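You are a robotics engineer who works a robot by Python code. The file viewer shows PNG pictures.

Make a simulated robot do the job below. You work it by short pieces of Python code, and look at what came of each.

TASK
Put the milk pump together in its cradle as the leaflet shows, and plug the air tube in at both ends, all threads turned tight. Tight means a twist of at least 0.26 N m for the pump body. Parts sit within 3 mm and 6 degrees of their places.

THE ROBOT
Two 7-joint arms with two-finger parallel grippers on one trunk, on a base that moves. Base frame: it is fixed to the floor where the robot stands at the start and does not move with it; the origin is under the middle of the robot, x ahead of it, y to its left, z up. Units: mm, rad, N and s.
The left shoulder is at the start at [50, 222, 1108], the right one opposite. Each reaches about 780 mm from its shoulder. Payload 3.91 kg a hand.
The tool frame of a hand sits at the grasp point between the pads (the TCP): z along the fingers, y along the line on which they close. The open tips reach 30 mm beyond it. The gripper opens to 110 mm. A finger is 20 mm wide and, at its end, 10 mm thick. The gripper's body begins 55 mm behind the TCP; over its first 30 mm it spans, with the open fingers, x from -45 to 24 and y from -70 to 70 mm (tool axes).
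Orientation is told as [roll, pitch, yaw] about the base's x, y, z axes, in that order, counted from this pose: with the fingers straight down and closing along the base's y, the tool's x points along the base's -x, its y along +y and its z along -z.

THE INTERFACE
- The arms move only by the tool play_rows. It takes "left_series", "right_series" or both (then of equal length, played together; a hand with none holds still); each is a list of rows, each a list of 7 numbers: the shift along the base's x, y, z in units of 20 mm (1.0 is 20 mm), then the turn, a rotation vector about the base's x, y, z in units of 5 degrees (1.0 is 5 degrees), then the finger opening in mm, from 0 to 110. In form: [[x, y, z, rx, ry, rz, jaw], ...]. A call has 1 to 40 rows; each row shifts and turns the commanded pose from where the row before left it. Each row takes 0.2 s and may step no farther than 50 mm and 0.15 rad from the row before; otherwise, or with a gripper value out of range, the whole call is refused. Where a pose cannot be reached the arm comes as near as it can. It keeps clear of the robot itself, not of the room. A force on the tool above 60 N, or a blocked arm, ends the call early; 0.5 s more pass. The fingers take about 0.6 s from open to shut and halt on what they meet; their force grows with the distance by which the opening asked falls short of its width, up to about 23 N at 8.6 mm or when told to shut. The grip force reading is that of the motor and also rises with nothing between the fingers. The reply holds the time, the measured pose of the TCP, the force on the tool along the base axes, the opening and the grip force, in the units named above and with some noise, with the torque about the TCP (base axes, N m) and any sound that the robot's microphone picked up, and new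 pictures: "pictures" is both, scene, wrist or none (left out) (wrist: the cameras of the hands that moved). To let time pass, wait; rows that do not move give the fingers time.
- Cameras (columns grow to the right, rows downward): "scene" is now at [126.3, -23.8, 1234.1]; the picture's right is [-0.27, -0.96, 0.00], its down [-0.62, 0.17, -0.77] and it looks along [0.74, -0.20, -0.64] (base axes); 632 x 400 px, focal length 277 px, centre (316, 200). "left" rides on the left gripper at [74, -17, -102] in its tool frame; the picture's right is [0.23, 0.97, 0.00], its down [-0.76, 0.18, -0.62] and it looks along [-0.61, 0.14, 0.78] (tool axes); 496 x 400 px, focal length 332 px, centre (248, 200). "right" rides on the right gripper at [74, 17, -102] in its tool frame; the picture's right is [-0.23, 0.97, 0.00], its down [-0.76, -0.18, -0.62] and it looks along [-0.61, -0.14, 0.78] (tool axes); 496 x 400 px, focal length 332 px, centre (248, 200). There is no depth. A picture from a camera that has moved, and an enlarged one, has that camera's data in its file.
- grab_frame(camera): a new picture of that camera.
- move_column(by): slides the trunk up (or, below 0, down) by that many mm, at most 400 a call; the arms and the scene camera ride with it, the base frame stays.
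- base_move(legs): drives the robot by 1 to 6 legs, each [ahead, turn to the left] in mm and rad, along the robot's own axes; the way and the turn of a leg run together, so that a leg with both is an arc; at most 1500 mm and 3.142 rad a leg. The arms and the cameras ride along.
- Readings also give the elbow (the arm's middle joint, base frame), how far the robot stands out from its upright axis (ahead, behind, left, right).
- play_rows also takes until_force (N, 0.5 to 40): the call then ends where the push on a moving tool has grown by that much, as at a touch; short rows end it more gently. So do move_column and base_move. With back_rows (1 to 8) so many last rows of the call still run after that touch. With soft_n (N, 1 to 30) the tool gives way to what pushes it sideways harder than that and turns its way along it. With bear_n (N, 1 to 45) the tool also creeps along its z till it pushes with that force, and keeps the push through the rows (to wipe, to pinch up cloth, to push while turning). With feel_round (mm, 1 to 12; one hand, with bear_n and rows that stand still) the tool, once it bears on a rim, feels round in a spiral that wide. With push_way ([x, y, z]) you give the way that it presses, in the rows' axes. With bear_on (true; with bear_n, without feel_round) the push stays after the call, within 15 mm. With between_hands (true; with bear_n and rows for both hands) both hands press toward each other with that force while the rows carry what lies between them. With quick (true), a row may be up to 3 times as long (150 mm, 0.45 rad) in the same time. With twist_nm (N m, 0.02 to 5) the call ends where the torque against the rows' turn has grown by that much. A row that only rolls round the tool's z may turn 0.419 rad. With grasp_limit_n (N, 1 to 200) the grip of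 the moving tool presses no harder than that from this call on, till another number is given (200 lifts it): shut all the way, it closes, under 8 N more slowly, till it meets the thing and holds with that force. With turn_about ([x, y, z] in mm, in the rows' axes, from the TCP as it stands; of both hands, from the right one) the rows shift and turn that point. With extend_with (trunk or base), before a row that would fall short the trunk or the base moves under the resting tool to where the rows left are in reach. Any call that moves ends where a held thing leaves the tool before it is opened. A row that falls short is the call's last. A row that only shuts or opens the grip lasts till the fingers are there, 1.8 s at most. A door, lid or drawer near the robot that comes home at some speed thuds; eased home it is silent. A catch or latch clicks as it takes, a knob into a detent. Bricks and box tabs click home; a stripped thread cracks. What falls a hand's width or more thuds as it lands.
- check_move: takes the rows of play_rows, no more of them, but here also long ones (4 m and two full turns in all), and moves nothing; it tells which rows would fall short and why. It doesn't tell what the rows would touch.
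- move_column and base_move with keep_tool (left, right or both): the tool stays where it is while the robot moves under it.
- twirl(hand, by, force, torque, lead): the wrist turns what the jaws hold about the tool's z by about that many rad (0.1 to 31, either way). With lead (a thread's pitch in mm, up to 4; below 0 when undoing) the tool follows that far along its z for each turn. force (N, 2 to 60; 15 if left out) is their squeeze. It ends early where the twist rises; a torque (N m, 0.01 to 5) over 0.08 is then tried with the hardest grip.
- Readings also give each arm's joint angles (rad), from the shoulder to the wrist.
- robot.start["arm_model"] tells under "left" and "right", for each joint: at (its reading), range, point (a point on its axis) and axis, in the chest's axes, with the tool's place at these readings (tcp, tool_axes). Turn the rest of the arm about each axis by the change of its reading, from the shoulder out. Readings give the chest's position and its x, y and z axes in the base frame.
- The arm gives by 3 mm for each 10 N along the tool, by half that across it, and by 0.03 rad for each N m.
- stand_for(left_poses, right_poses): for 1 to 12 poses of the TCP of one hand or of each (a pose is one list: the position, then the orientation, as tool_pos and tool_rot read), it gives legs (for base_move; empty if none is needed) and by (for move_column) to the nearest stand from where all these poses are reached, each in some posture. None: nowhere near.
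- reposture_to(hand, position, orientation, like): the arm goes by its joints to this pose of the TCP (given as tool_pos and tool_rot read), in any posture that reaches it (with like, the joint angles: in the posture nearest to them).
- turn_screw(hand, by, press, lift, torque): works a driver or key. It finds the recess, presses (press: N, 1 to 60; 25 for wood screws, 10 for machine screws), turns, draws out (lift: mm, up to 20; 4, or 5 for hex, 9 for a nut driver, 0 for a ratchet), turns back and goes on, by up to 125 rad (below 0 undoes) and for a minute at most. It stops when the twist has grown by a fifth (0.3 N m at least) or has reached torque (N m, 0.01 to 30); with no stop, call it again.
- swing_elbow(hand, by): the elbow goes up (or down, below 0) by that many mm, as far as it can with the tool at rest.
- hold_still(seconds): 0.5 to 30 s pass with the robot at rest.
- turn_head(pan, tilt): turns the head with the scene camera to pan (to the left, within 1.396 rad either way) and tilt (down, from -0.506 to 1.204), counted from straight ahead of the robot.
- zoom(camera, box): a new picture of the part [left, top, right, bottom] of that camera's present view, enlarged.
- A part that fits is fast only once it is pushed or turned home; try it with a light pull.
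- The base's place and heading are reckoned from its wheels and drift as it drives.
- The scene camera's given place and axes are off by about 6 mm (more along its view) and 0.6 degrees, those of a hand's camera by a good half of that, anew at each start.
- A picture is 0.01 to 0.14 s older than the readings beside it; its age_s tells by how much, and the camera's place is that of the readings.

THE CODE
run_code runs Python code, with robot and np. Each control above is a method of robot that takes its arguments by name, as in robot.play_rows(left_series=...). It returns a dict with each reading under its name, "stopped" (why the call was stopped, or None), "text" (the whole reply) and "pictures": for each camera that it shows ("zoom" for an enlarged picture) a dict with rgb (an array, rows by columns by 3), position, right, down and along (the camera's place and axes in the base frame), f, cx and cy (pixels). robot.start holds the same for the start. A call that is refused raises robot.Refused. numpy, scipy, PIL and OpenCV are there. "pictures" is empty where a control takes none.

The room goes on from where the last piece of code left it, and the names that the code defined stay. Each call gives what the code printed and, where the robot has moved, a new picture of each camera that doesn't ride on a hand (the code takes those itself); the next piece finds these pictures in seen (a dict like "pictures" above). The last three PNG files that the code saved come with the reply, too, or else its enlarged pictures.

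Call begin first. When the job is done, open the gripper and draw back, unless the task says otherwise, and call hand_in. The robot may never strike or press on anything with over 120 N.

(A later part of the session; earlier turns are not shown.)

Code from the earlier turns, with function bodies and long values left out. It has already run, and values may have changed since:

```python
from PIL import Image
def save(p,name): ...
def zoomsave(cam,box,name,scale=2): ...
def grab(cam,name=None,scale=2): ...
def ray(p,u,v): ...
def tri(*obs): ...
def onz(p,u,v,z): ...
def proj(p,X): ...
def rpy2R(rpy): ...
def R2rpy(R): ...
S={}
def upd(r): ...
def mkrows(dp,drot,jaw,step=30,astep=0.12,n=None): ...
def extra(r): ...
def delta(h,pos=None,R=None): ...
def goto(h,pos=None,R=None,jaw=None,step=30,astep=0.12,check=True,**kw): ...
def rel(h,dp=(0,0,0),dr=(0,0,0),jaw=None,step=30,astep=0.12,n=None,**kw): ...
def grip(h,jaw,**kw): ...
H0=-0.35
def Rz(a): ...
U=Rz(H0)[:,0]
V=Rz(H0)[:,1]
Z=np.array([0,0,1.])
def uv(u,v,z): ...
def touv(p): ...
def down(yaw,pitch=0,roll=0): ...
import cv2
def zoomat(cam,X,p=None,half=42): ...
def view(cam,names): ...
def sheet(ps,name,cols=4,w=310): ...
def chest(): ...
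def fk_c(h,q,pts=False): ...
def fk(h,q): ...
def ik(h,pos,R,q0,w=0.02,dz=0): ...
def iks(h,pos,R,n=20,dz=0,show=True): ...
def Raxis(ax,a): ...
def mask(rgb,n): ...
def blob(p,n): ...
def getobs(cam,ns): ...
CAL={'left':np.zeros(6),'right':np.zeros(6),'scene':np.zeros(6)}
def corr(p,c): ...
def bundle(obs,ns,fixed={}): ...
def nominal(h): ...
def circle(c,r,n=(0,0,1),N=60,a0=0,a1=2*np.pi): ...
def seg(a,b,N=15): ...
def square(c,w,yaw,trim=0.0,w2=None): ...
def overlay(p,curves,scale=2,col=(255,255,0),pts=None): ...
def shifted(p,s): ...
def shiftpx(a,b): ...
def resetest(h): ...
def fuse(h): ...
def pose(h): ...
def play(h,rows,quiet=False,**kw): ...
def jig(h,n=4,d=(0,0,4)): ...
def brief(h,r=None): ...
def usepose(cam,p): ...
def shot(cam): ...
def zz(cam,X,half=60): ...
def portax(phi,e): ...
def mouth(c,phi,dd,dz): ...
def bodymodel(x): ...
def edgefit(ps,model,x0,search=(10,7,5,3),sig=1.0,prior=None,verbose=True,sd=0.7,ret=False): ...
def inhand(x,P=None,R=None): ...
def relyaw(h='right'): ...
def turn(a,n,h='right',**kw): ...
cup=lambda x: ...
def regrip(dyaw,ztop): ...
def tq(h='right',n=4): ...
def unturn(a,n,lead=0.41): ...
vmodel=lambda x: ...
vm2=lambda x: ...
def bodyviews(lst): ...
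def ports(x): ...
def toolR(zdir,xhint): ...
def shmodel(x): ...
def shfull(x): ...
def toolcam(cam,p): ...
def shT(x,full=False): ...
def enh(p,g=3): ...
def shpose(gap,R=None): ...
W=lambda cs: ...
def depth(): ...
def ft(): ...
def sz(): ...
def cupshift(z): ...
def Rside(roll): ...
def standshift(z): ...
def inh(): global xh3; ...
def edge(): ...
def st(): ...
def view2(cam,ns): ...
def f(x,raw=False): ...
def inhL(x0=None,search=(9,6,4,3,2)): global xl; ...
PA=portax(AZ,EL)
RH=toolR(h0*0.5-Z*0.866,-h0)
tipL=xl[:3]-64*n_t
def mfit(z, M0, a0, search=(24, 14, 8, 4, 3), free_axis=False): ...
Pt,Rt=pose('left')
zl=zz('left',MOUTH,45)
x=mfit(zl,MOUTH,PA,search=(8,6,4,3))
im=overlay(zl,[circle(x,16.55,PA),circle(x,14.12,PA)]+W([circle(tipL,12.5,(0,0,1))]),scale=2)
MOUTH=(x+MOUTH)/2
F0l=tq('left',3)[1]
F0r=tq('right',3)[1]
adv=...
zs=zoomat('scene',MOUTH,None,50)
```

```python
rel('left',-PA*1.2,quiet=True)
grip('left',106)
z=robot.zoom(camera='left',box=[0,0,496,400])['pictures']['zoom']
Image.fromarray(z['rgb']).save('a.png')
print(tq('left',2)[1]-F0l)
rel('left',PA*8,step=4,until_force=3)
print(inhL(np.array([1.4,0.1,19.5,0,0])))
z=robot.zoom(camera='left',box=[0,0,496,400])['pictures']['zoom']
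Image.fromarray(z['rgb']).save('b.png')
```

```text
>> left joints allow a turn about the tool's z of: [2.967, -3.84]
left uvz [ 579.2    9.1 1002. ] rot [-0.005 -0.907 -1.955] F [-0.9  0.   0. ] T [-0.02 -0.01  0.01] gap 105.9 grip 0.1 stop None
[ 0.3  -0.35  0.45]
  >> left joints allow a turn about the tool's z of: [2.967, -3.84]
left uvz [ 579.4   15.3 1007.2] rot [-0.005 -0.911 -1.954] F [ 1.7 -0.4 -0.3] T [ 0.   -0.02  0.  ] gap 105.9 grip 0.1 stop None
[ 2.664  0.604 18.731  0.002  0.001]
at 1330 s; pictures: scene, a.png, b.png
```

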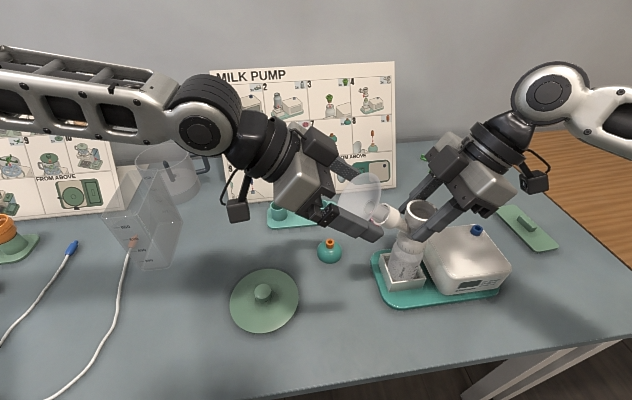

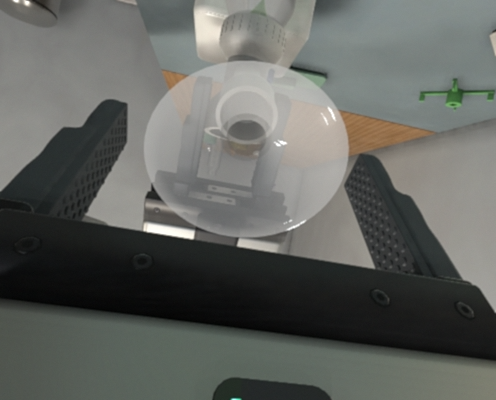

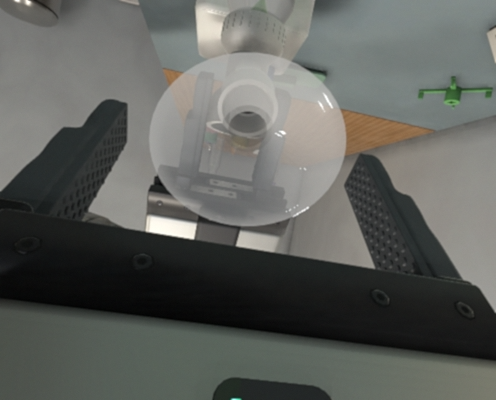

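```python
rel('left',PA*60,step=15)
grip('right',68)
z=robot.zoom(camera='right',box=[0,0,496,400])['pictures']['zoom']
Image.fromarray(z['rgb']).save('a.png')
rel('right',-RH[:,2]*60,step=12,until_force=3)
pl=shot('left');pr=shot('right')
sheet([pl,pr],'b.png',2,600)
zs=zoomat('scene',MOUTH-30*Z,None,100)
Image.fromarray(zs['rgb']).save('c.png')
```

```text
>> left joints allow a turn about the tool's z of: [2.793, -3.84]
left uvz [ 581.2   62.4 1044.2] rot [-0.004 -0.911 -1.954] F [0.1 0.2 0.1] T [ 0.   -0.01 -0.05] gap 105.9 grip 0.0 stop None
  >> right joints allow a turn about the tool's z of: [4.538, -2.094]
right uvz [575.9 -99.2 959.6] rot [ 0.007 -0.524  1.182] F [ 0.7 -0.2  0.2] T [ 0.   -0.01  0.  ] gap 68.6 grip 0.0 stop None
  >> right joints allow a turn about the tool's z of: [4.538, -2.094]
right uvz [ 573.8 -129.1 1011.9] rot [ 0.008 -0.524  1.18 ] F [ 0.  -1.4 -0.2] T [ 0.01 -0.03  0.01] gap 68.6 grip 0.0 stop None
at 1335 s; pictures: scene, a.png, b.png, c.png
```

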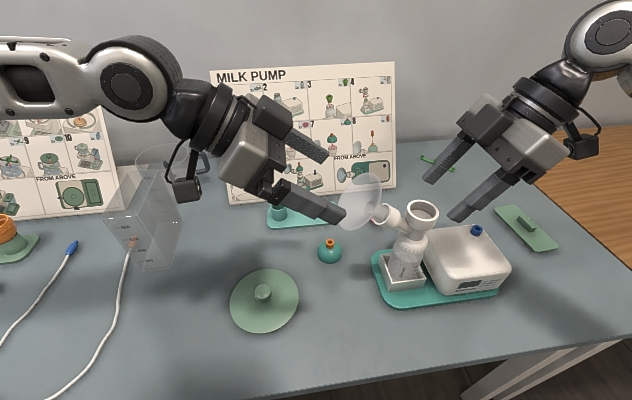

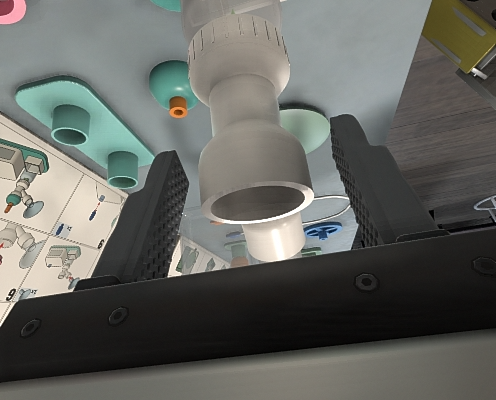

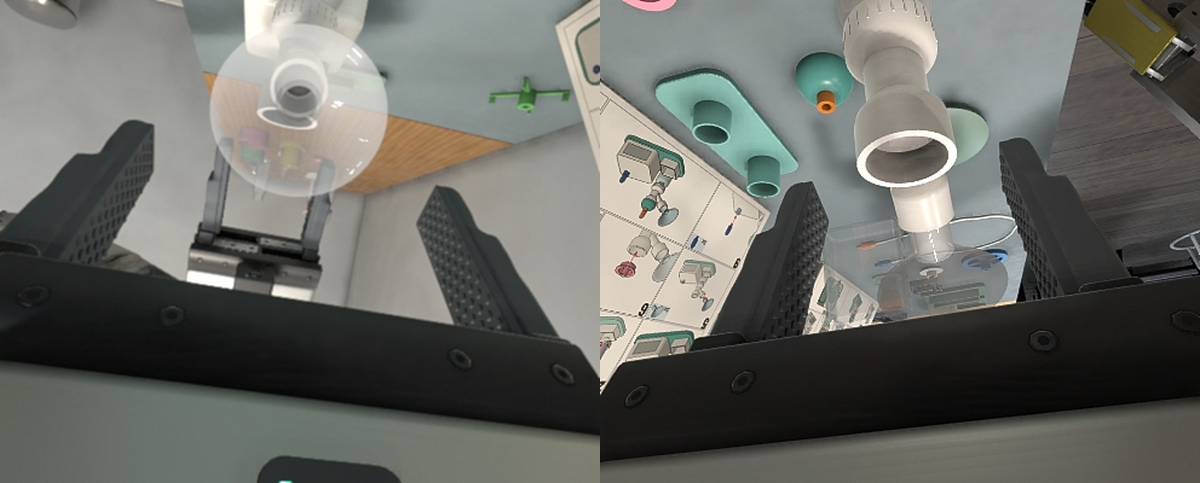

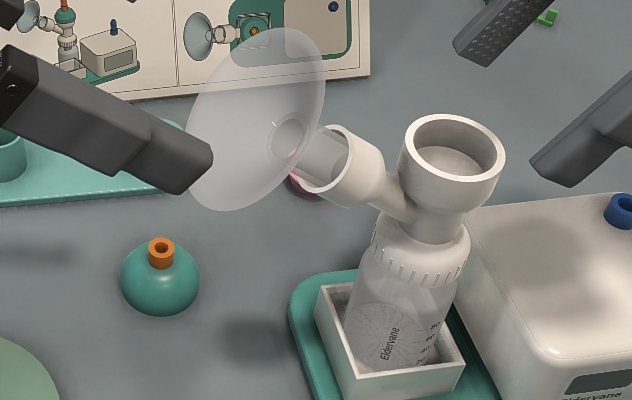

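```python
goto('left',uv(540,260,1100),None,step=30)
ps=[]
for box in ([215,60,400,140],[215,115,400,205]):
    pass
z=robot.zoom(camera='scene',box=[210,55,400,210])['pictures']['zoom'];Image.fromarray(z['rgb']).resize((1000,int(1000*z['rgb'].shape[0]/z['rgb'].shape[1])),Image.LANCZOS).save('a.png')
z=robot.zoom(camera='scene',box=[260,110,400,165])['pictures']['zoom'];Image.fromarray(z['rgb']).resize((1200,int(1200*z['rgb'].shape[0]/z['rgb'].shape[1])),Image.LANCZOS).save('b.png')
z=robot.zoom(camera='scene',box=[220,150,330,205])['pictures']['zoom'];Image.fromarray(z['rgb']).resize((1200,int(1200*z['rgb'].shape[0]/z['rgb'].shape[1])),Image.LANCZOS).save('c.png')
```

```text
>> left joints allow a turn about the tool's z of: [2.443, -3.665]
left uvz [ 539.9  260.  1100.3] rot [-0.004 -0.911 -1.955] F [ 0.1 -0.4 -0.2] T [-0.02 -0.01  0.  ] gap 105.9 grip 0.0 stop None
at 1337 s; pictures: scene, a.png, b.png, c.png
```

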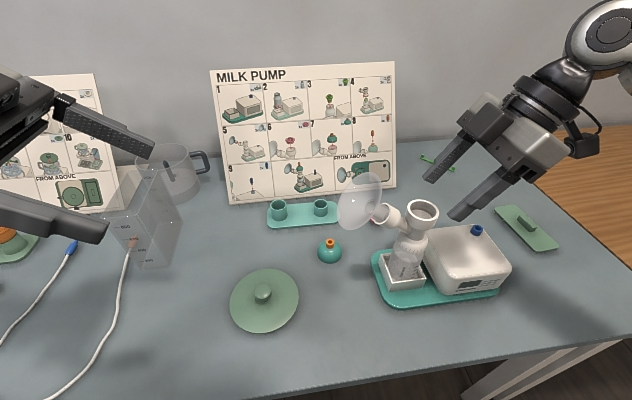

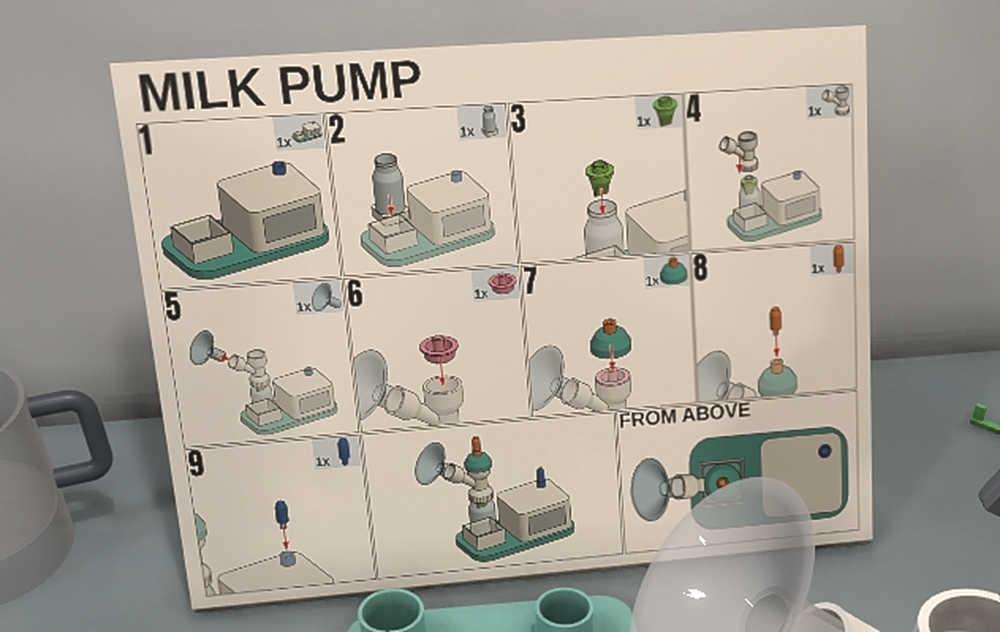

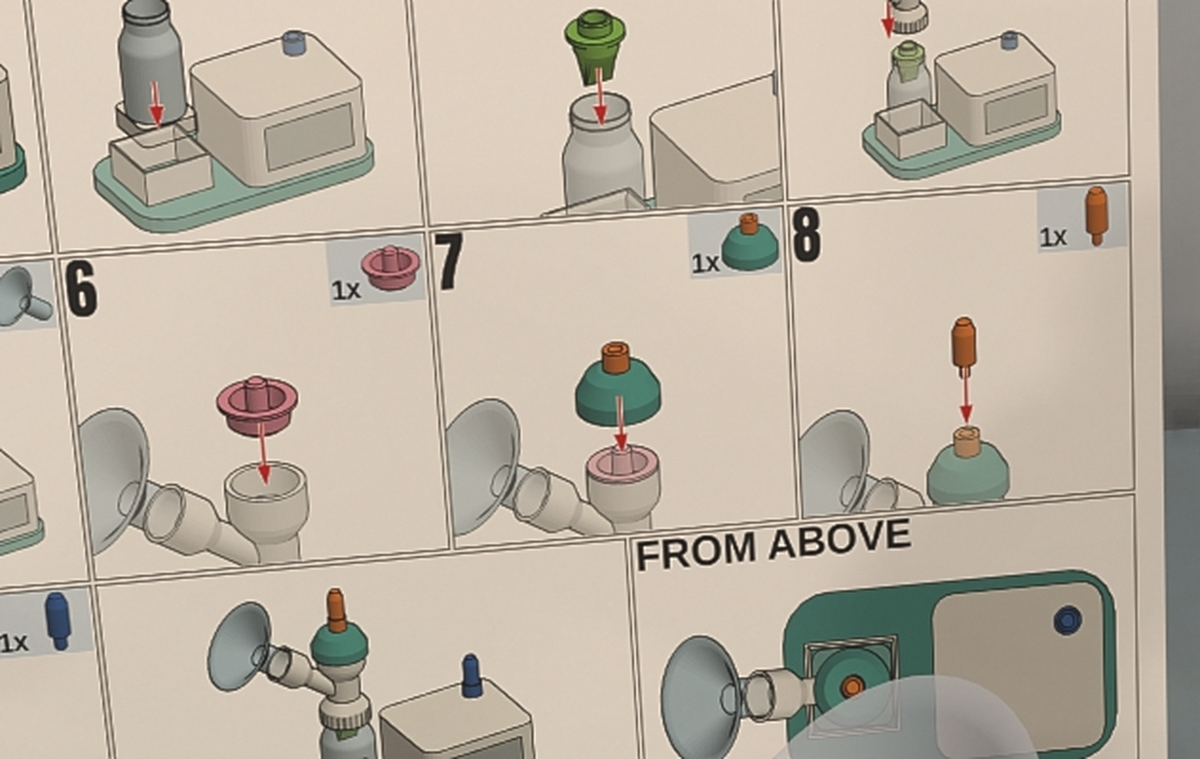

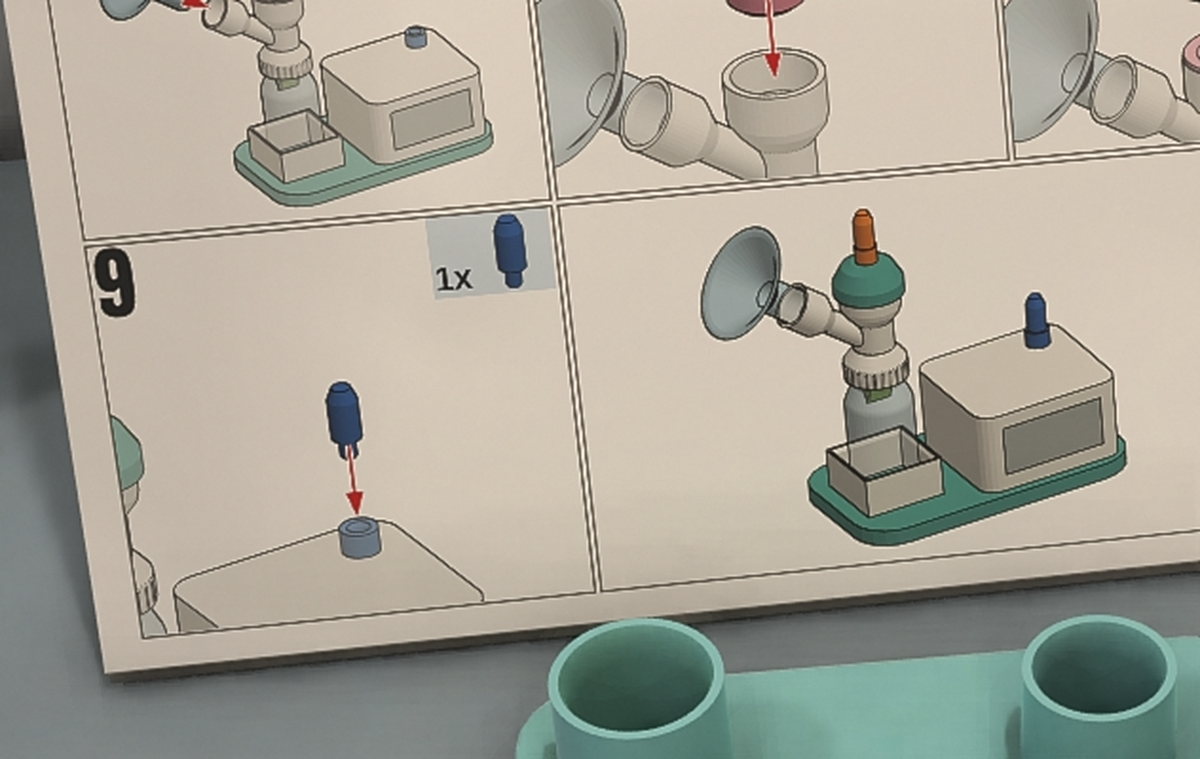

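```python
rel('right',(0,0,60))
for nm,p in [('pink',uv(727,-109,815)),('pinkhi',uv(727,-109,1020)),('cap',uv(655,18.5,812)),('caphi',uv(655,18.5,1080)),('cup',uv(575,-97,1000))]:
    for y in (0,1.57,3.14):
        for h in ('right','left'):
            try: r=iks(h,p,down(H0+y))
            except Exception as e: r=e
            print(nm,y,h,(len(r) if hasattr(r,'__len__') else r))
```

```text
  >> right joints allow a turn about the tool's z of: [4.363, -2.094]
right uvz [ 573.2 -129.3 1071.5] rot [ 0.008 -0.522  1.182] F [-0.7 -0.4 -0.5] T [-0.02 -0.01  0.01] gap 68.6 grip 0.0 stop None
   [ 1.324  0.061 -1.501  0.72   1.367 -1.422  0.348] margin 0.46 elbow [ 453.16  -187.6   1051.746]
   [ 1.385  0.06  -1.669  0.72  -1.612  1.359 -2.786] margin 0.22 elbow [ 456.269 -188.293 1066.156]
pink 0 right 2
pink 0 left 0
   [ 1.325  0.062 -1.502  0.721  1.368 -1.421 -1.221] margin 0.46 elbow [ 453.165 -187.685 1051.872]
   [ 1.379  0.061 -1.653  0.72  -1.628  1.366  1.927] margin 0.46 elbow [ 455.959 -188.341 1064.727]
   [ 0.992 -0.401  0.25   0.719  2.711  1.691  1.4  ] margin 0.00 elbow [441.797 -68.047 988.338]
pink 1.57 right 3
pink 1.57 left 0
   [ 1.38   0.061 -1.656  0.719 -1.625  1.365  0.357] margin 0.46 elbow [ 456.015 -188.33  1064.979]
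   [ 1.347  0.063 -1.563  0.721  1.426 -1.399 -2.787] margin 0.21 elbow [ 454.252 -188.286 1057.029]
   [ 0.992 -0.401  0.25   0.719  2.711  1.691 -0.17 ] margin 0.00 elbow [441.817 -68.06  988.375]
pink 3.14 right 3
pink 3.14 left 0
   [ 1.767  0.089 -1.653  0.785  1.755 -1.664  0.378] margin 0.34 elbow [ 453.54  -196.556 1179.732]
   [ 1.788  0.087 -1.707  0.784 -1.336  1.642 -2.768] margin 0.23 elbow [ 452.795 -195.627 1184.733]
pinkhi 0 right 2
pinkhi 0 left 0
   [ 1.818  0.082 -1.785  0.784 -1.262  1.612  1.937] margin 0.40 elbow [ 451.664 -193.889 1192.045]
   [ 1.767  0.09  -1.653  0.785  1.754 -1.664 -1.191] margin 0.34 elbow [ 453.526 -196.624 1179.684]
pinkhi 1.57 right 2
pinkhi 1.57 left 0
   [ 1.813  0.083 -1.771  0.784 -1.275  1.617  0.368] margin 0.39 elbow [ 451.862 -194.237 1190.764]
   [ 1.752  0.091 -1.615  0.785  1.719 -1.679 -2.759] margin 0.24 elbow [ 454.072 -197.072 1176.129]
pinkhi 3.14 right 2
pinkhi 3.14 left 0
   [ 1.334  0.046 -1.642  1.197  1.379 -1.41   0.858] margin 0.45 elbow [ 454.591 -183.207 1051.963]
   [ 1.403  0.037 -1.749  1.196 -1.663  1.339 -2.274] margin 0.44 elbow [ 458.901 -182.11  1069.849]
cap 0 right 2
   [ 1.418  0.28  -1.758  1.411 -1.684  1.323 -1.665] margin 0.68 elbow [ 608.921  293.977 1074.873]
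   [ 1.348  0.289 -1.657  1.411  1.381 -1.391  1.465] margin 0.62 elbow [ 605.767  297.498 1057.081]
   [ 0.535 -0.391 -0.164  1.411 -0.268 -2.007  0.551] margin 0.00 elbow [428.535 163.845 897.598]
cap 0 left 3
   [ 1.335  0.046 -1.643  1.197  1.379 -1.41  -0.712] margin 0.45 elbow [ 454.594 -183.248 1052.023]
   [ 1.378  0.041 -1.711  1.196 -1.699  1.364  2.436] margin 0.44 elbow [ 457.416 -182.761 1063.428]
cap 1.57 right 2
   [ 1.415  0.281 -1.754  1.412 -1.687  1.326 -0.096] margin 0.68 elbow [ 608.828  294.27  1074.136]
   [ 1.107  0.269 -1.307  1.411  1.109 -1.619  2.958] margin 0.04 elbow [585.22  298.619 997.005]
   [ 0.533 -0.401 -0.152  1.412  2.856  2.005 -1.033] margin 0.00 elbow [426.765 161.67  898.273]
cap 1.57 left 3
   [ 1.352  0.045 -1.669  1.197  1.404 -1.392 -2.279] margin 0.45 elbow [ 455.709 -183.218 1056.485]
   [ 1.395  0.039 -1.736  1.196 -1.675  1.348  0.868] margin 0.44 elbow [ 458.393 -182.402 1067.669]
cap 3.14 right 2
   [ 1.413  0.281 -1.751  1.412 -1.689  1.327  1.475] margin 0.68 elbow [ 608.769  294.382 1073.72 ]
   [ 1.356  0.289 -1.669  1.412  1.39  -1.383 -1.676] margin 0.62 elbow [ 606.219  297.284 1059.183]
   [ 0.533 -0.401 -0.152  1.412  2.856  2.005  0.538] margin 0.00 elbow [426.689 161.689 898.223]
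cap 3.14 left 3
   [ 2.001  0.026 -1.72   1.15  -1.123  1.628 -2.354] margin 0.38 elbow [ 439.682 -172.11  1244.941]
   [ 1.969  0.03  -1.666  1.15   1.967 -1.659  0.801] margin 0.35 elbow [ 442.639 -174.303 1236.943]
caphi 0 right 2
   [ 2.059  0.262 -1.793  1.369 -1.094  1.586 -1.766] margin 0.42 elbow [ 581.66   297.342 1256.247]
   [ 2.005  0.271 -1.712  1.369  1.983 -1.636  1.399] margin 0.37 elbow [ 587.868  297.912 1243.192]
caphi 0 left 2
   [ 2.073  0.011 -1.836  1.15  -1.011  1.562  2.323] margin 0.41 elbow [ 432.899 -165.738 1261.843]
   [ 1.969  0.03  -1.666  1.15   1.967 -1.659 -0.768] margin 0.35 elbow [ 442.637 -174.353 1236.914]
caphi 1.57 right 2
   [ 2.069  0.26  -1.809  1.369 -1.081  1.577 -0.201] margin 0.43 elbow [ 580.383  297.228 1258.741]
   [ 2.12   0.246 -1.885  1.369  2.123 -1.532  2.914] margin 0.09 elbow [ 573.698  295.52  1270.732]
caphi 1.57 left 2
   [ 2.035  0.02  -1.775  1.15  -1.071  1.596  0.773] margin 0.41 elbow [ 436.518 -169.445 1253.015]
   [ 1.947  0.032 -1.631  1.15   1.934 -1.68  -2.33 ] margin 0.33 elbow [ 444.559 -175.481 1231.539]
caphi 3.14 right 2
   [ 2.072  0.259 -1.813  1.37  -1.078  1.574  1.368] margin 0.43 elbow [ 580.     297.179 1259.476]
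   [ 1.995  0.273 -1.698  1.37   1.972 -1.644 -1.74 ] margin 0.36 elbow [ 588.864  298.063 1240.945]
caphi 3.14 left 2
   [ 1.895  0.534 -1.757  1.764 -1.301  1.502 -2.265] margin 0.51 elbow [ 376.266 -305.816 1204.482]
   [ 1.876  0.537 -1.733  1.764  1.827 -1.519  0.881] margin 0.49 elbow [ 376.969 -306.851 1200.001]
cup 0 right 2
   [ 1.814 -0.083 -1.661  1.25   1.835 -1.545  1.636] margin 0.32 elbow [ 574.559  191.627 1192.189]
   [ 1.864 -0.089 -1.728  1.25  -1.235  1.495 -1.521] margin 0.31 elbow [ 570.516  191.242 1205.226]
cup 0 left 2
   [ 1.979  0.517 -1.864  1.764 -1.237  1.428  2.425] margin 0.58 elbow [ 372.856 -300.183 1224.427]
   [ 1.876  0.538 -1.733  1.764  1.827 -1.519 -0.689] margin 0.49 elbow [ 376.954 -306.891 1199.931]
cup 1.57 right 2
   [ 1.868 -0.089 -1.733  1.251 -1.23   1.491  0.048] margin 0.31 elbow [ 570.245  191.3   1206.155]
cup 1.57 left 1
   [ 1.926  0.529 -1.797  1.764 -1.278  1.475  0.87 ] margin 0.53 elbow [ 374.986 -304.015 1211.829]
   [ 1.851  0.541 -1.702  1.764  1.809 -1.54  -2.253] margin 0.47 elbow [ 377.927 -308.016 1194.127]
cup 3.14 right 2
   [ 1.808 -0.082 -1.653  1.251  1.827 -1.55  -1.505] margin 0.32 elbow [ 574.995  191.744 1190.763]
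   [ 1.873 -0.09  -1.74   1.251 -1.223  1.486  1.617] margin 0.31 elbow [ 569.779  191.214 1207.432]
cup 3.14 left 2
at 1338 s; pictures: scene
```

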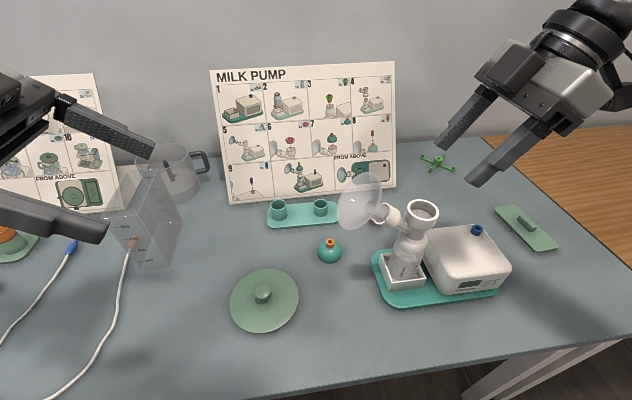

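```python
RD=down(H0+1.57)
goto('right',uv(640,-140,1080),RD,jaw=70)
goto('right',uv(727,-115,1000),RD)
goto('right',uv(727,-110,880),RD)
PK=uv(727,-109,795)
jig('right',2)
p1=shot('right');z1=zz('right',PK,50)
goto('right',uv(727,-135,855),RD)
jig('right',2)
p2=shot('right');z2=zz('right',PK,60)
sheet([p1,p2,z1,z2],'a.png',2,600)
print(touv(S['right_elbow']) if 'right_elbow' in S else S.keys())
```

```text
>> right joints allow a turn about the tool's z of: [4.014, -1.92]
right uvz [ 639.9 -140.1 1080.4] rot [ 0.002 -0.007  1.223] F [0.2 0.4 1.3] T [0.   0.04 0.02] gap 69.6 grip 0.1 stop None
  >> right joints allow a turn about the tool's z of: [4.189, -1.745]
right uvz [ 726.6 -115.3 1000. ] rot [-0.003  0.002  1.222] F [-0.1  0.5 -0.4] T [ 0.01 -0.01 -0.01] gap 69.6 grip 0.2 stop None
  >> right joints allow a turn about the tool's z of: [4.189, -1.745]
right uvz [ 726.6 -110.1  879.8] rot [-0.004  0.002  1.222] F [ 0.  -0.1 -0.7] T [ 0.02 -0.01 -0.01] gap 69.6 grip 0.0 stop None
  >> right joints allow a turn about the tool's z of: [4.189, -1.745]
right uvz [ 727.2 -135.   854.8] rot [ 0.005 -0.001  1.22 ] F [-0.3 -0.6 -0.2] T [ 0.   -0.01 -0.03] gap 69.6 grip 0.0 stop None
[ 453.424 -208.034 1090.7  ]
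at 1349 s; pictures: scene, a.png
```

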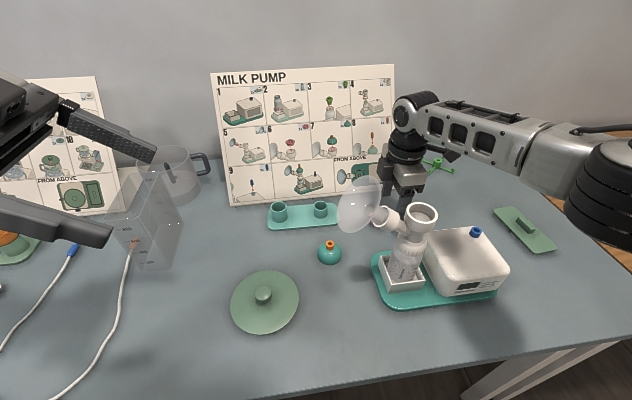

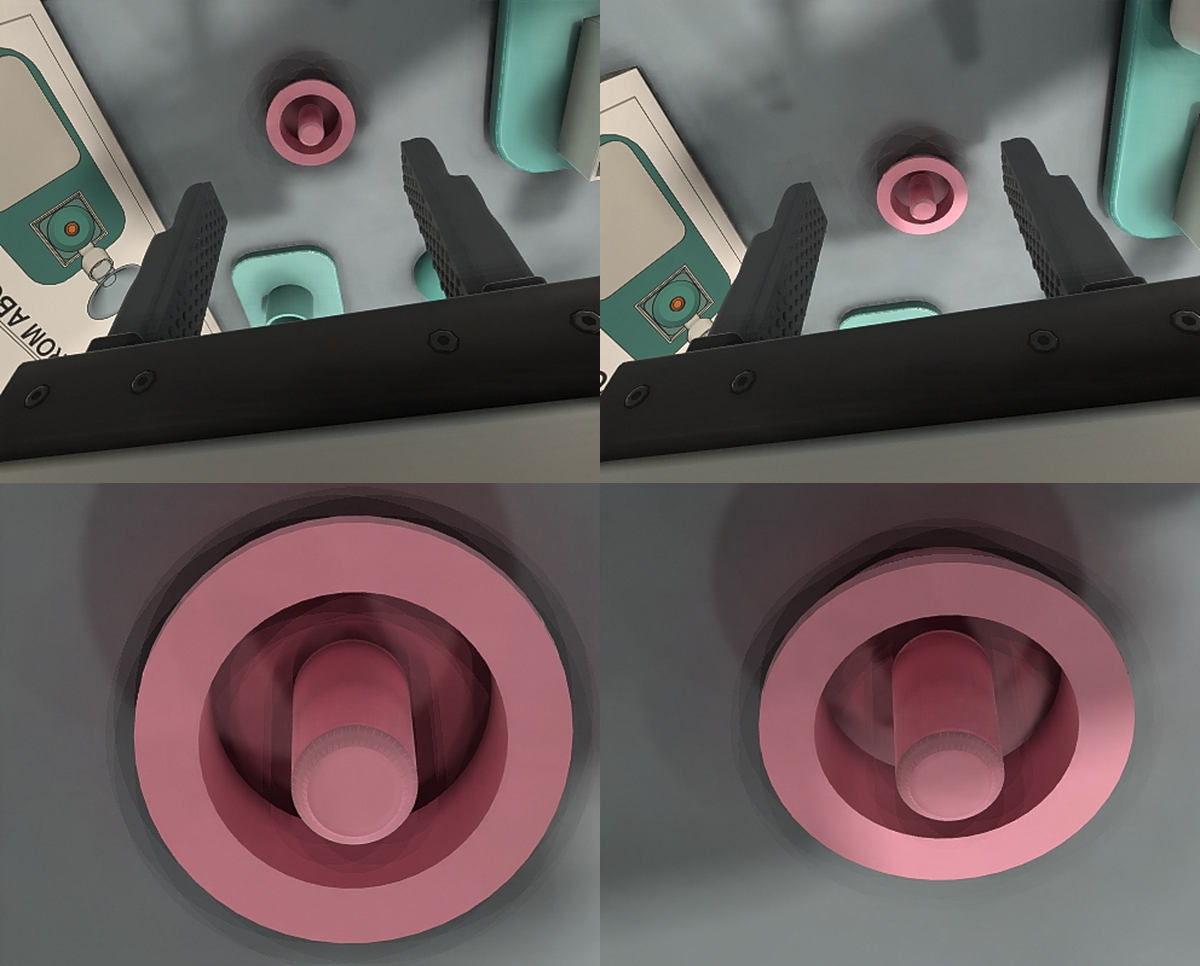

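```python
s=496/600
c,res=tri((z1,353*s,(737-483)*s),(z2,(946-600)*s,(724-483)*s));print(touv(c),res)
t,res=tri((z1,353*s,(790-483)*s),(z2,(949-600)*s,(780-483)*s));print(touv(t),res)
def pk(x): return [circle(x[:3],x[3]),circle(x[:3],x[4])]
xk,cm=edgefit([z1,z2],pk,np.r_[c,21,15],search=(14,9,5,3),ret=True)
print(touv(xk[:3]))
t,res=tri((cm[0],353*s,(790-483)*s),(cm[1],(949-600)*s,(780-483)*s));print(touv(t),res)
st=np.r_[xk[:2],t[2]]
sheet([overlay(p,pk(xk)+[circle(st,4.5),circle(st-1.5*Z,5.5),circle(np.r_[xk[:2],781],17.5)]) for p in cm],'a.png',2,700)
```

```text
[ 724.705 -111.666  797.974] [0.3, 0.3]
[ 725.09  -110.483  807.29 ] [0.2, 0.2]
fit [ 642.968 -352.584  798.346   21.164   14.925] median res px 0.17 n 237 shifts [-0.3  0.1  0.3 -0.1]
[ 724.887 -110.735  798.346]
[ 725.091 -110.474  807.27 ] [0.0, 0.0]
at 1349 s; pictures: a.png
```

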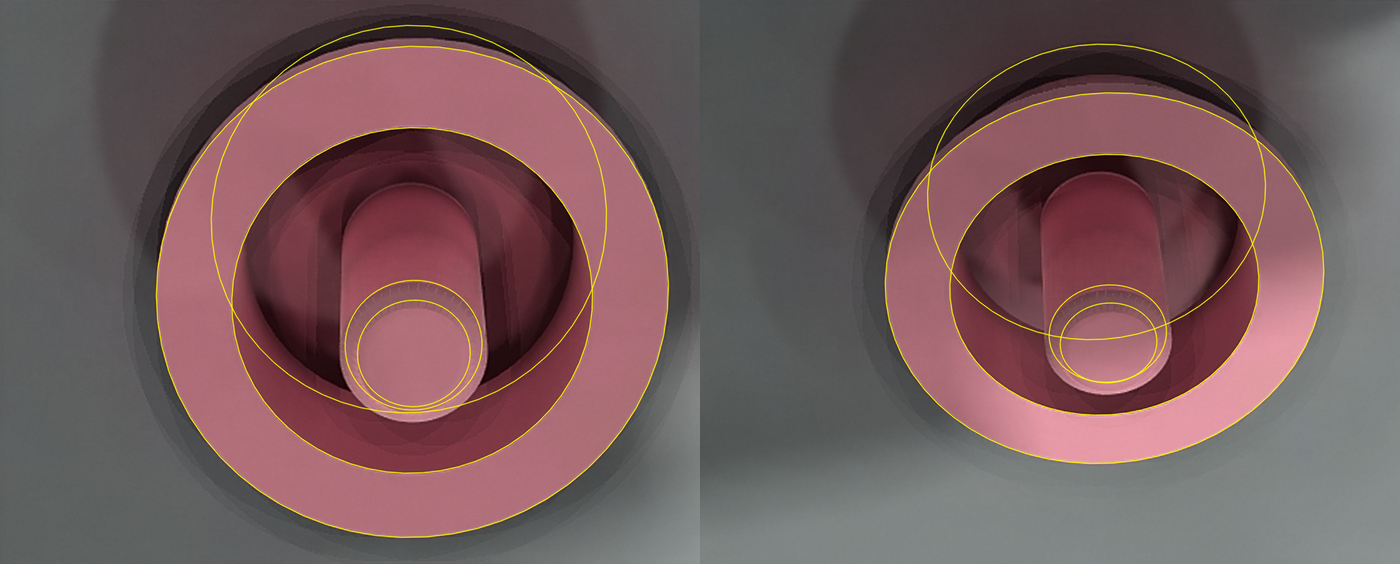

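```python
PK=xk[:3].copy()
goto('right',np.r_[PK[:2],850],RD,jaw=30)
jig('right',2)
goto('right',np.r_[PK[:2],829.6],RD,step=6,until_force=3)
za=zz('right',PK,50)
grip('right',0,grasp_limit_n=12)
zb=zz('right',PK,50)
rel('right',(0,0,25),step=6)
zc=zz('right',PK+25*Z,50)
sheet([za,zb,zc],'a.png',3,480)
```

```text
>> right joints allow a turn about the tool's z of: [4.189, -1.745]
right uvz [ 724.9 -110.7  849.8] rot [-0.003  0.002  1.217] F [-0.1  0.7 -0.4] T [-0.01  0.    0.04] gap 29.7 grip 0.1 stop None
  >> right joints allow a turn about the tool's z of: [4.189, -1.745]
right uvz [ 724.8 -110.8  829.6] rot [ 0.003 -0.01   1.218] F [-0.3  0.2  0.4] T [ 0.02  0.   -0.01] gap 29.7 grip 0.1 stop None
  >> right joints allow a turn about the tool's z of: [4.189, -1.745]
right uvz [ 724.8 -110.8  829.6] rot [ 0.003 -0.01   1.218] F [-0.2  0.6 -0.1] T [ 0.   -0.01 -0.02] gap 11.1 grip 10.6 stop None
  >> right joints allow a turn about the tool's z of: [4.189, -1.745]
right uvz [ 724.8 -110.9  854.6] rot [ 0.003 -0.01   1.218] F [-0.4  0.2  0.7] T [ 0.02  0.03 -0.01] gap 11.1 grip 10.6 stop None
at 1356 s; pictures: scene, a.png
```

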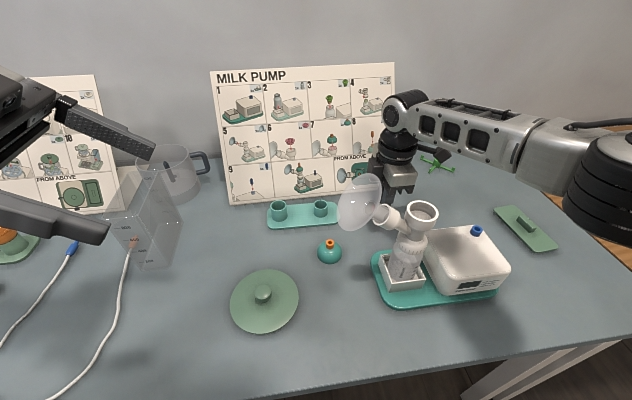

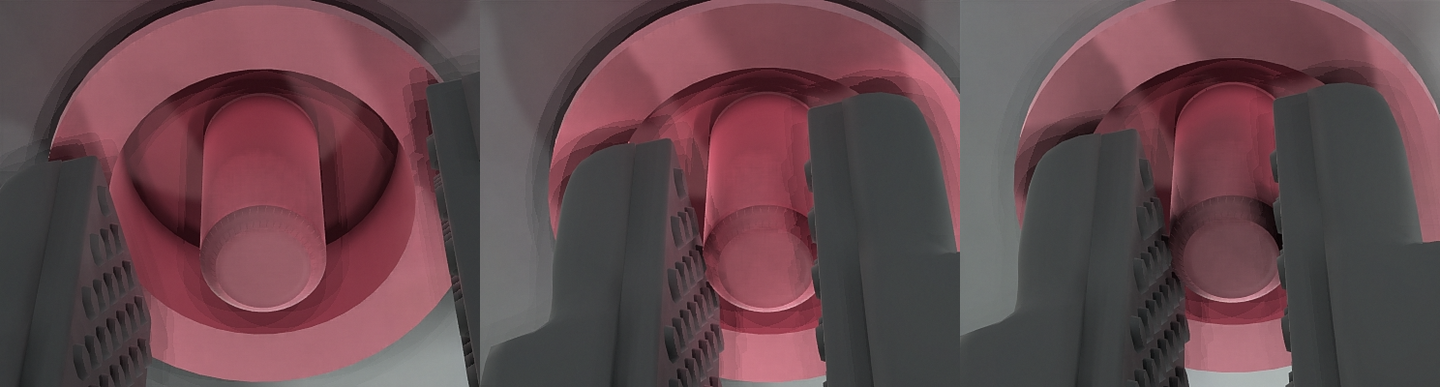

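```python
goto('right',uv(725,-111,1060),RD)
goto('right',uv(575,-97,1060),RD)
jig('right',2)
CUP=uv(575,-97,963.6)
p1=shot('right');z1=zz('right',CUP,45)
goto('right',uv(575,-85,1035),RD)
jig('right',2)
p2=shot('right');z2=zz('right',CUP,45)
Pt,Rt=pose('right')
z3=zz('right',Pt-31*Z,70)
sheet([p1,p2,z1,z2,z3],'a.png',3,480)
```

```text
>> right joints allow a turn about the tool's z of: [4.189, -1.745]
right uvz [ 724.3 -111.5 1060. ] rot [-0.003  0.002  1.22 ] F [ 0.1 -0.2  0. ] T [ 0.01 -0.03  0.02] gap 11.1 grip 10.8 stop None
  >> right joints allow a turn about the tool's z of: [4.189, -2.269]
right uvz [ 575.4  -97.4 1059.8] rot [-0.007  0.     1.22 ] F [0.  0.  0.1] T [-0.02  0.    0.01] gap 11.1 grip 10.8 stop None
  >> right joints allow a turn about the tool's z of: [4.189, -2.269]
right uvz [ 574.8  -84.8 1035.1] rot [ 0.004 -0.002  1.219] F [ 0.3  0.1 -0.6] T [0.   0.01 0.02] gap 11.1 grip 10.1 stop None
at 1366 s; pictures: scene, a.png
```

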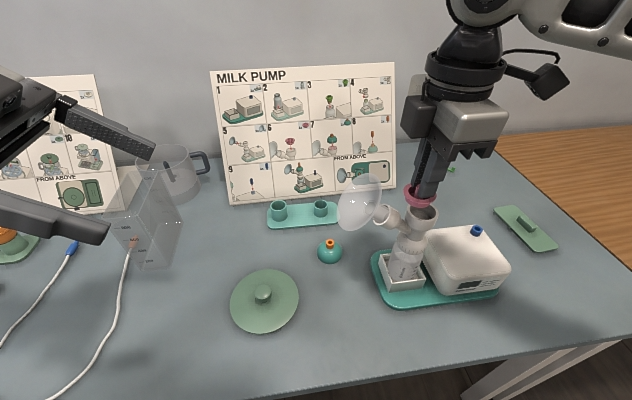

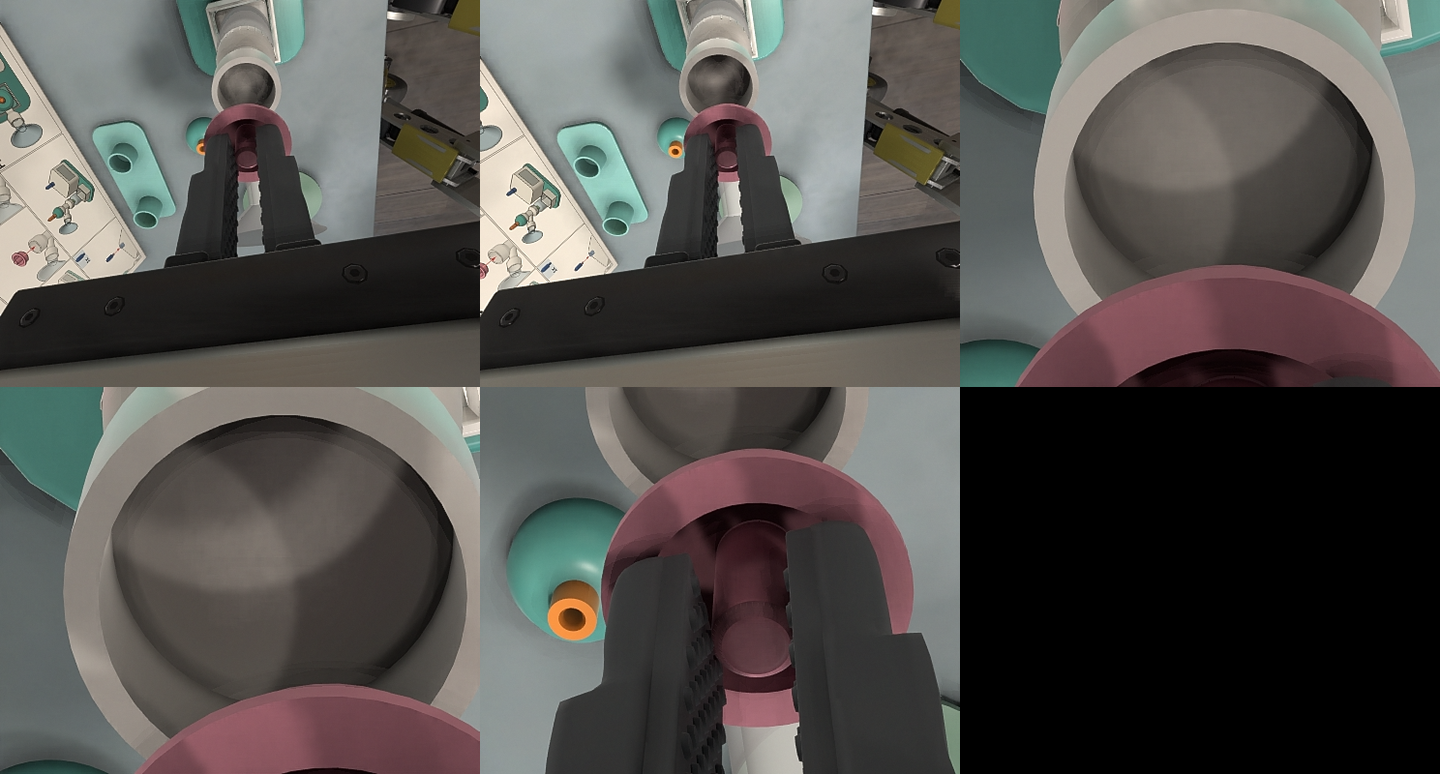

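```python
def arc(c,r,a0,a1,n=(0,0,1),N=50):
    # arc about z, azimuth in table frame
    t=np.linspace(a0,a1,N)+H0
    return np.asarray(c)+r*np.stack([np.cos(t),np.sin(t),0*t],1)
cupa=lambda x:[arc(x[:3],22.05,-3.6,0.4),arc(x[:3],18.47,-3.6,0.4)]
z2=zz('right',CUP,60)
xc,cm=edgefit([z1,z2],cupa,CUP,search=(20,12,7,4,3),ret=True)
print(touv(xc))
Pt,Rt=pose('right')
def fl(x):
    t1=np.linspace(-1.3,1.3,40);t2=np.linspace(-0.7,0.7,30);t3=np.linspace(2.85,3.2,12)
    f=lambda r,t:np.asarray(x[:3])+r*np.stack([np.cos(t),np.sin(t),0*t],1)
    return [f(21.16,t1),f(14.92,t2),f(21.16,t3),f(14.92,t3)]
z3r=robot.zoom(camera='right',box=[180,80,340,210])['pictures']['zoom'];z3=toolcam('right',z3r)
xf=edgefit([z3],fl,[0,0,31.3],search=(6,4,3),sd=0.01)
sheet([overlay(p,cup(xc)) for p in cm]+[overlay(z3,fl(xf))],'a.png',3,500)
```

```text
fit [ 506.455 -288.368  963.054] median res px 0.25 n 198 shifts [ 0.4 -0.1 -0.4  0.1]
[574.63  -97.223 963.054]
fit [-0.741  0.892 31.729] median res px 0.43 n 67 shifts [ 0. -0.]
at 1366 s; pictures: a.png
```

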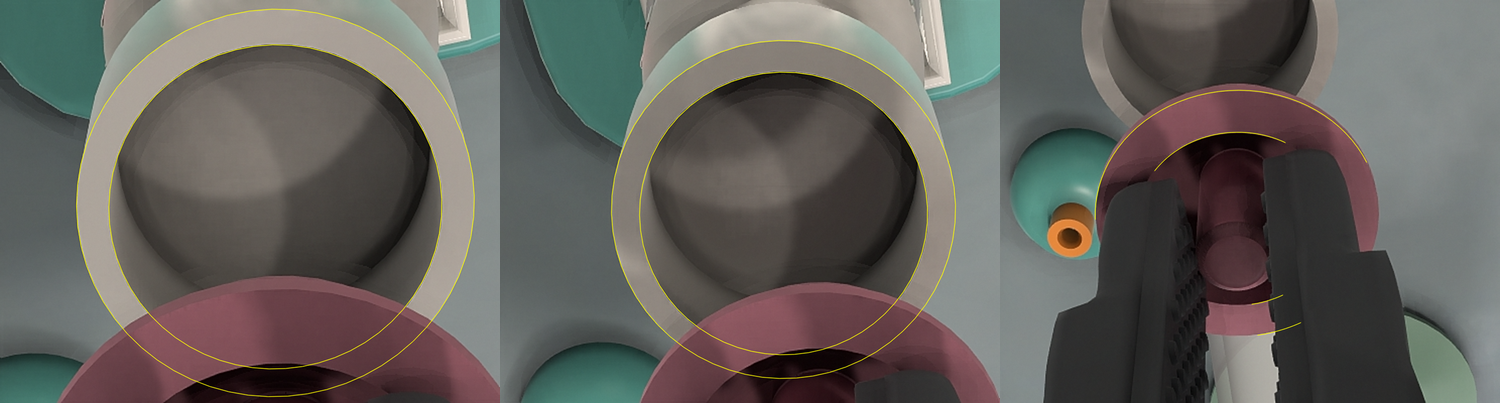

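```python
CUP=xc.copy()
off=RD@xf
goto('right',np.r_[CUP[:2]-off[:2],1020],RD,step=8)
jig('right',2,d=(0,0,3))
z1=zz('right',CUP,60)
cupb=lambda x:[arc(x[:3],22.05,-2.9,-0.3),arc(x[:3],18.47,-2.5,-0.7)]
x1=edgefit([z1],cupb,CUP,search=(7,4,3),sd=0.01,prior=lambda x:np.array([(x[2]-CUP[2])*10]))
Pt,Rt=pose('right');print('flange',touv(Pt+Rt@xf),'cup',touv(x1))
zs=zoomat('scene',CUP+10*Z,None,35)
sheet([overlay(z1,cup(x1)),zs],'a.png',2,600)
```

```text
>> right joints allow a turn about the tool's z of: [4.014, -2.269]
right uvz [ 575.4  -97.9 1020.2] rot [-0.003  0.001  1.221] F [-0.4 -0.8 -0.1] T [ 0.   -0.02  0.  ] gap 11.1 grip 11.0 stop None
fit [ 507.009 -288.24   963.019] median res px 0.25 n 103 shifts [-0.  0.]
flange [574.464 -96.994 988.749] cup [575.107 -96.913 963.019]
at 1369 s; pictures: scene, a.png
```

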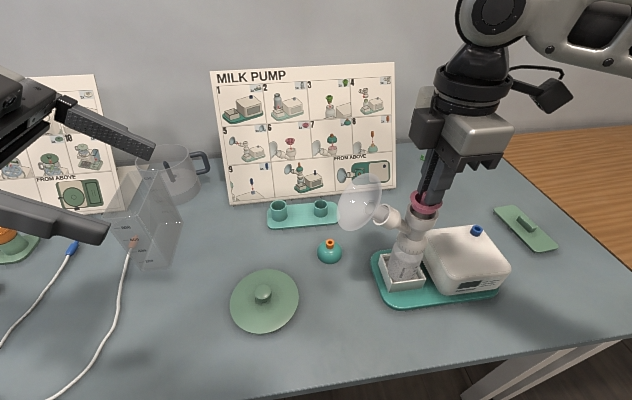

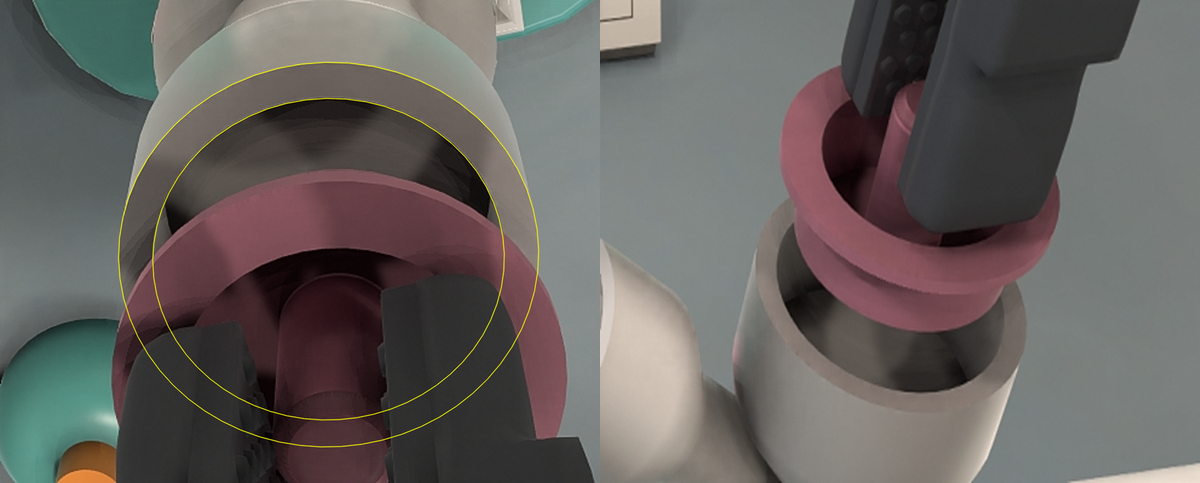

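```python
def feed(h,d,n,lim,F0=None,show=True):
    if F0 is None: F0=tq(h,3)[1]
    for i in range(n):
        rel(h,d,quiet=True)
        T,F=tq(h,1);F=F-F0
        if show: print('z %.1f'%touv(pose(h)[0])[2],'F uvz',np.array([F@U,F@V,F[2]]).round(1),'T',np.array([T@U,T@V,T[2]]).round(2))
        if np.linalg.norm(F)>lim: break
    return F0
rel('right',0.55*U+0.05*V-5*Z,quiet=True)
F0=feed('right',(0,0,-2),11,5)
z1=zz('right',CUP,65);zs=zoomat('scene',CUP+5*Z,None,30)
sheet([z1,zs],'a.png',2,600)
```

```text
z 1013.6 F uvz [-0.1 -0.3 -0.5] T [0.01 0.01 0.01]
z 1011.7 F uvz [ 0.1 -0.6 -0.5] T [-0.   -0.02 -0.01]
z 1009.8 F uvz [-0.5 -0.5 -0.8] T [-0.01  0.03  0.  ]
z 1007.8 F uvz [-0.7 -0.2 -0.5] T [-0.02  0.02 -0.03]
z 1005.9 F uvz [-0.6 -0.5  0.1] T [ 0.    0.   -0.01]
z 1003.9 F uvz [-0.  -1.1 -0.9] T [-0.02  0.02  0.  ]
z 1001.9 F uvz [ 0.3 -0.2 -1.1] T [-0.    0.01 -0.04]
z 1000.0 F uvz [ 1.2 -0.5  0.2] T [-0.01 -0.04  0.04]
z 998.2 F uvz [-0.5 -0.8  3.4] T [ 0.01 -0.03  0.01]
z 996.2 F uvz [-1.2 -1.1  7.8] T [ 0.02  0.01 -0.03]
at 1381 s; pictures: scene, a.png
```

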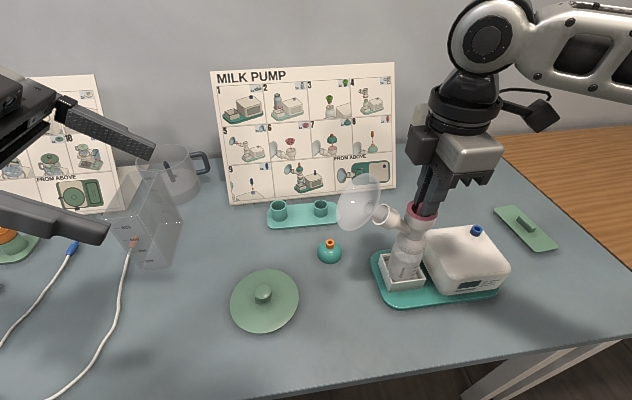

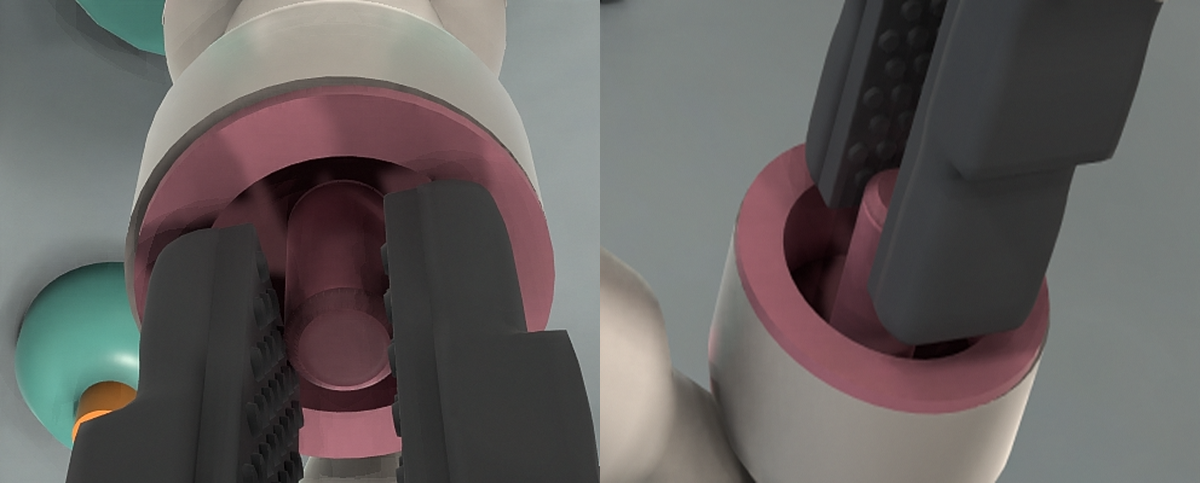

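```python
rel('right',(0,0,2.2),quiet=True);print(tq('right',2)[1]-F0)
grip('right',56)
rel('right',(0,0,12),step=4)
z1=zz('right',CUP,70)
rel('right',-25*V+10*Z,step=10)
jig('right',2,d=(0,0,3))
z2=zz('right',CUP,65)
xk,cm=edgefit([z1,z2],lambda x:pk(np.r_[x,21.16,14.92]),CUP+2.5*Z,search=(8,5,3),ret=True)
print(touv(xk))
zs=zoomat('scene',CUP+5*Z,None,30)
sheet([overlay(p,pk(np.r_[xk,21.16,14.92])+[circle(CUP,22.05)]) for p in cm]+[z2,zs],'a.png',2,700)
```

```text
[-0.65  -0.617  3.95 ]
  >> right joints allow a turn about the tool's z of: [3.665, -2.269]
right uvz [575.2 -97.7 998.4] rot [-0.003  0.001  1.221] F [-0.2  0.   0. ] T [ 0.01 -0.02  0.  ] gap 56.0 grip 0.1 stop None
  >> right joints allow a turn about the tool's z of: [3.665, -2.269]
right uvz [ 575.1  -97.5 1010.3] rot [-0.003 -0.001  1.221] F [0.2 0.6 0.1] T [ 0.02 -0.02  0.03] gap 56.0 grip 0.1 stop None
  >> right joints allow a turn about the tool's z of: [3.84, -2.269]
right uvz [ 574.9 -122.5 1020.2] rot [-0.003 -0.001  1.221] F [-0.8  0.  -0.3] T [0.02 0.   0.01] gap 56.0 grip 0.1 stop None
fit [ 505.46  -289.521  968.218] median res px 0.27 n 161 shifts [-0.4 -0.8  0.4  0.8]
[574.092 -98.647 968.218]
at 1387 s; pictures: scene, a.png
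```

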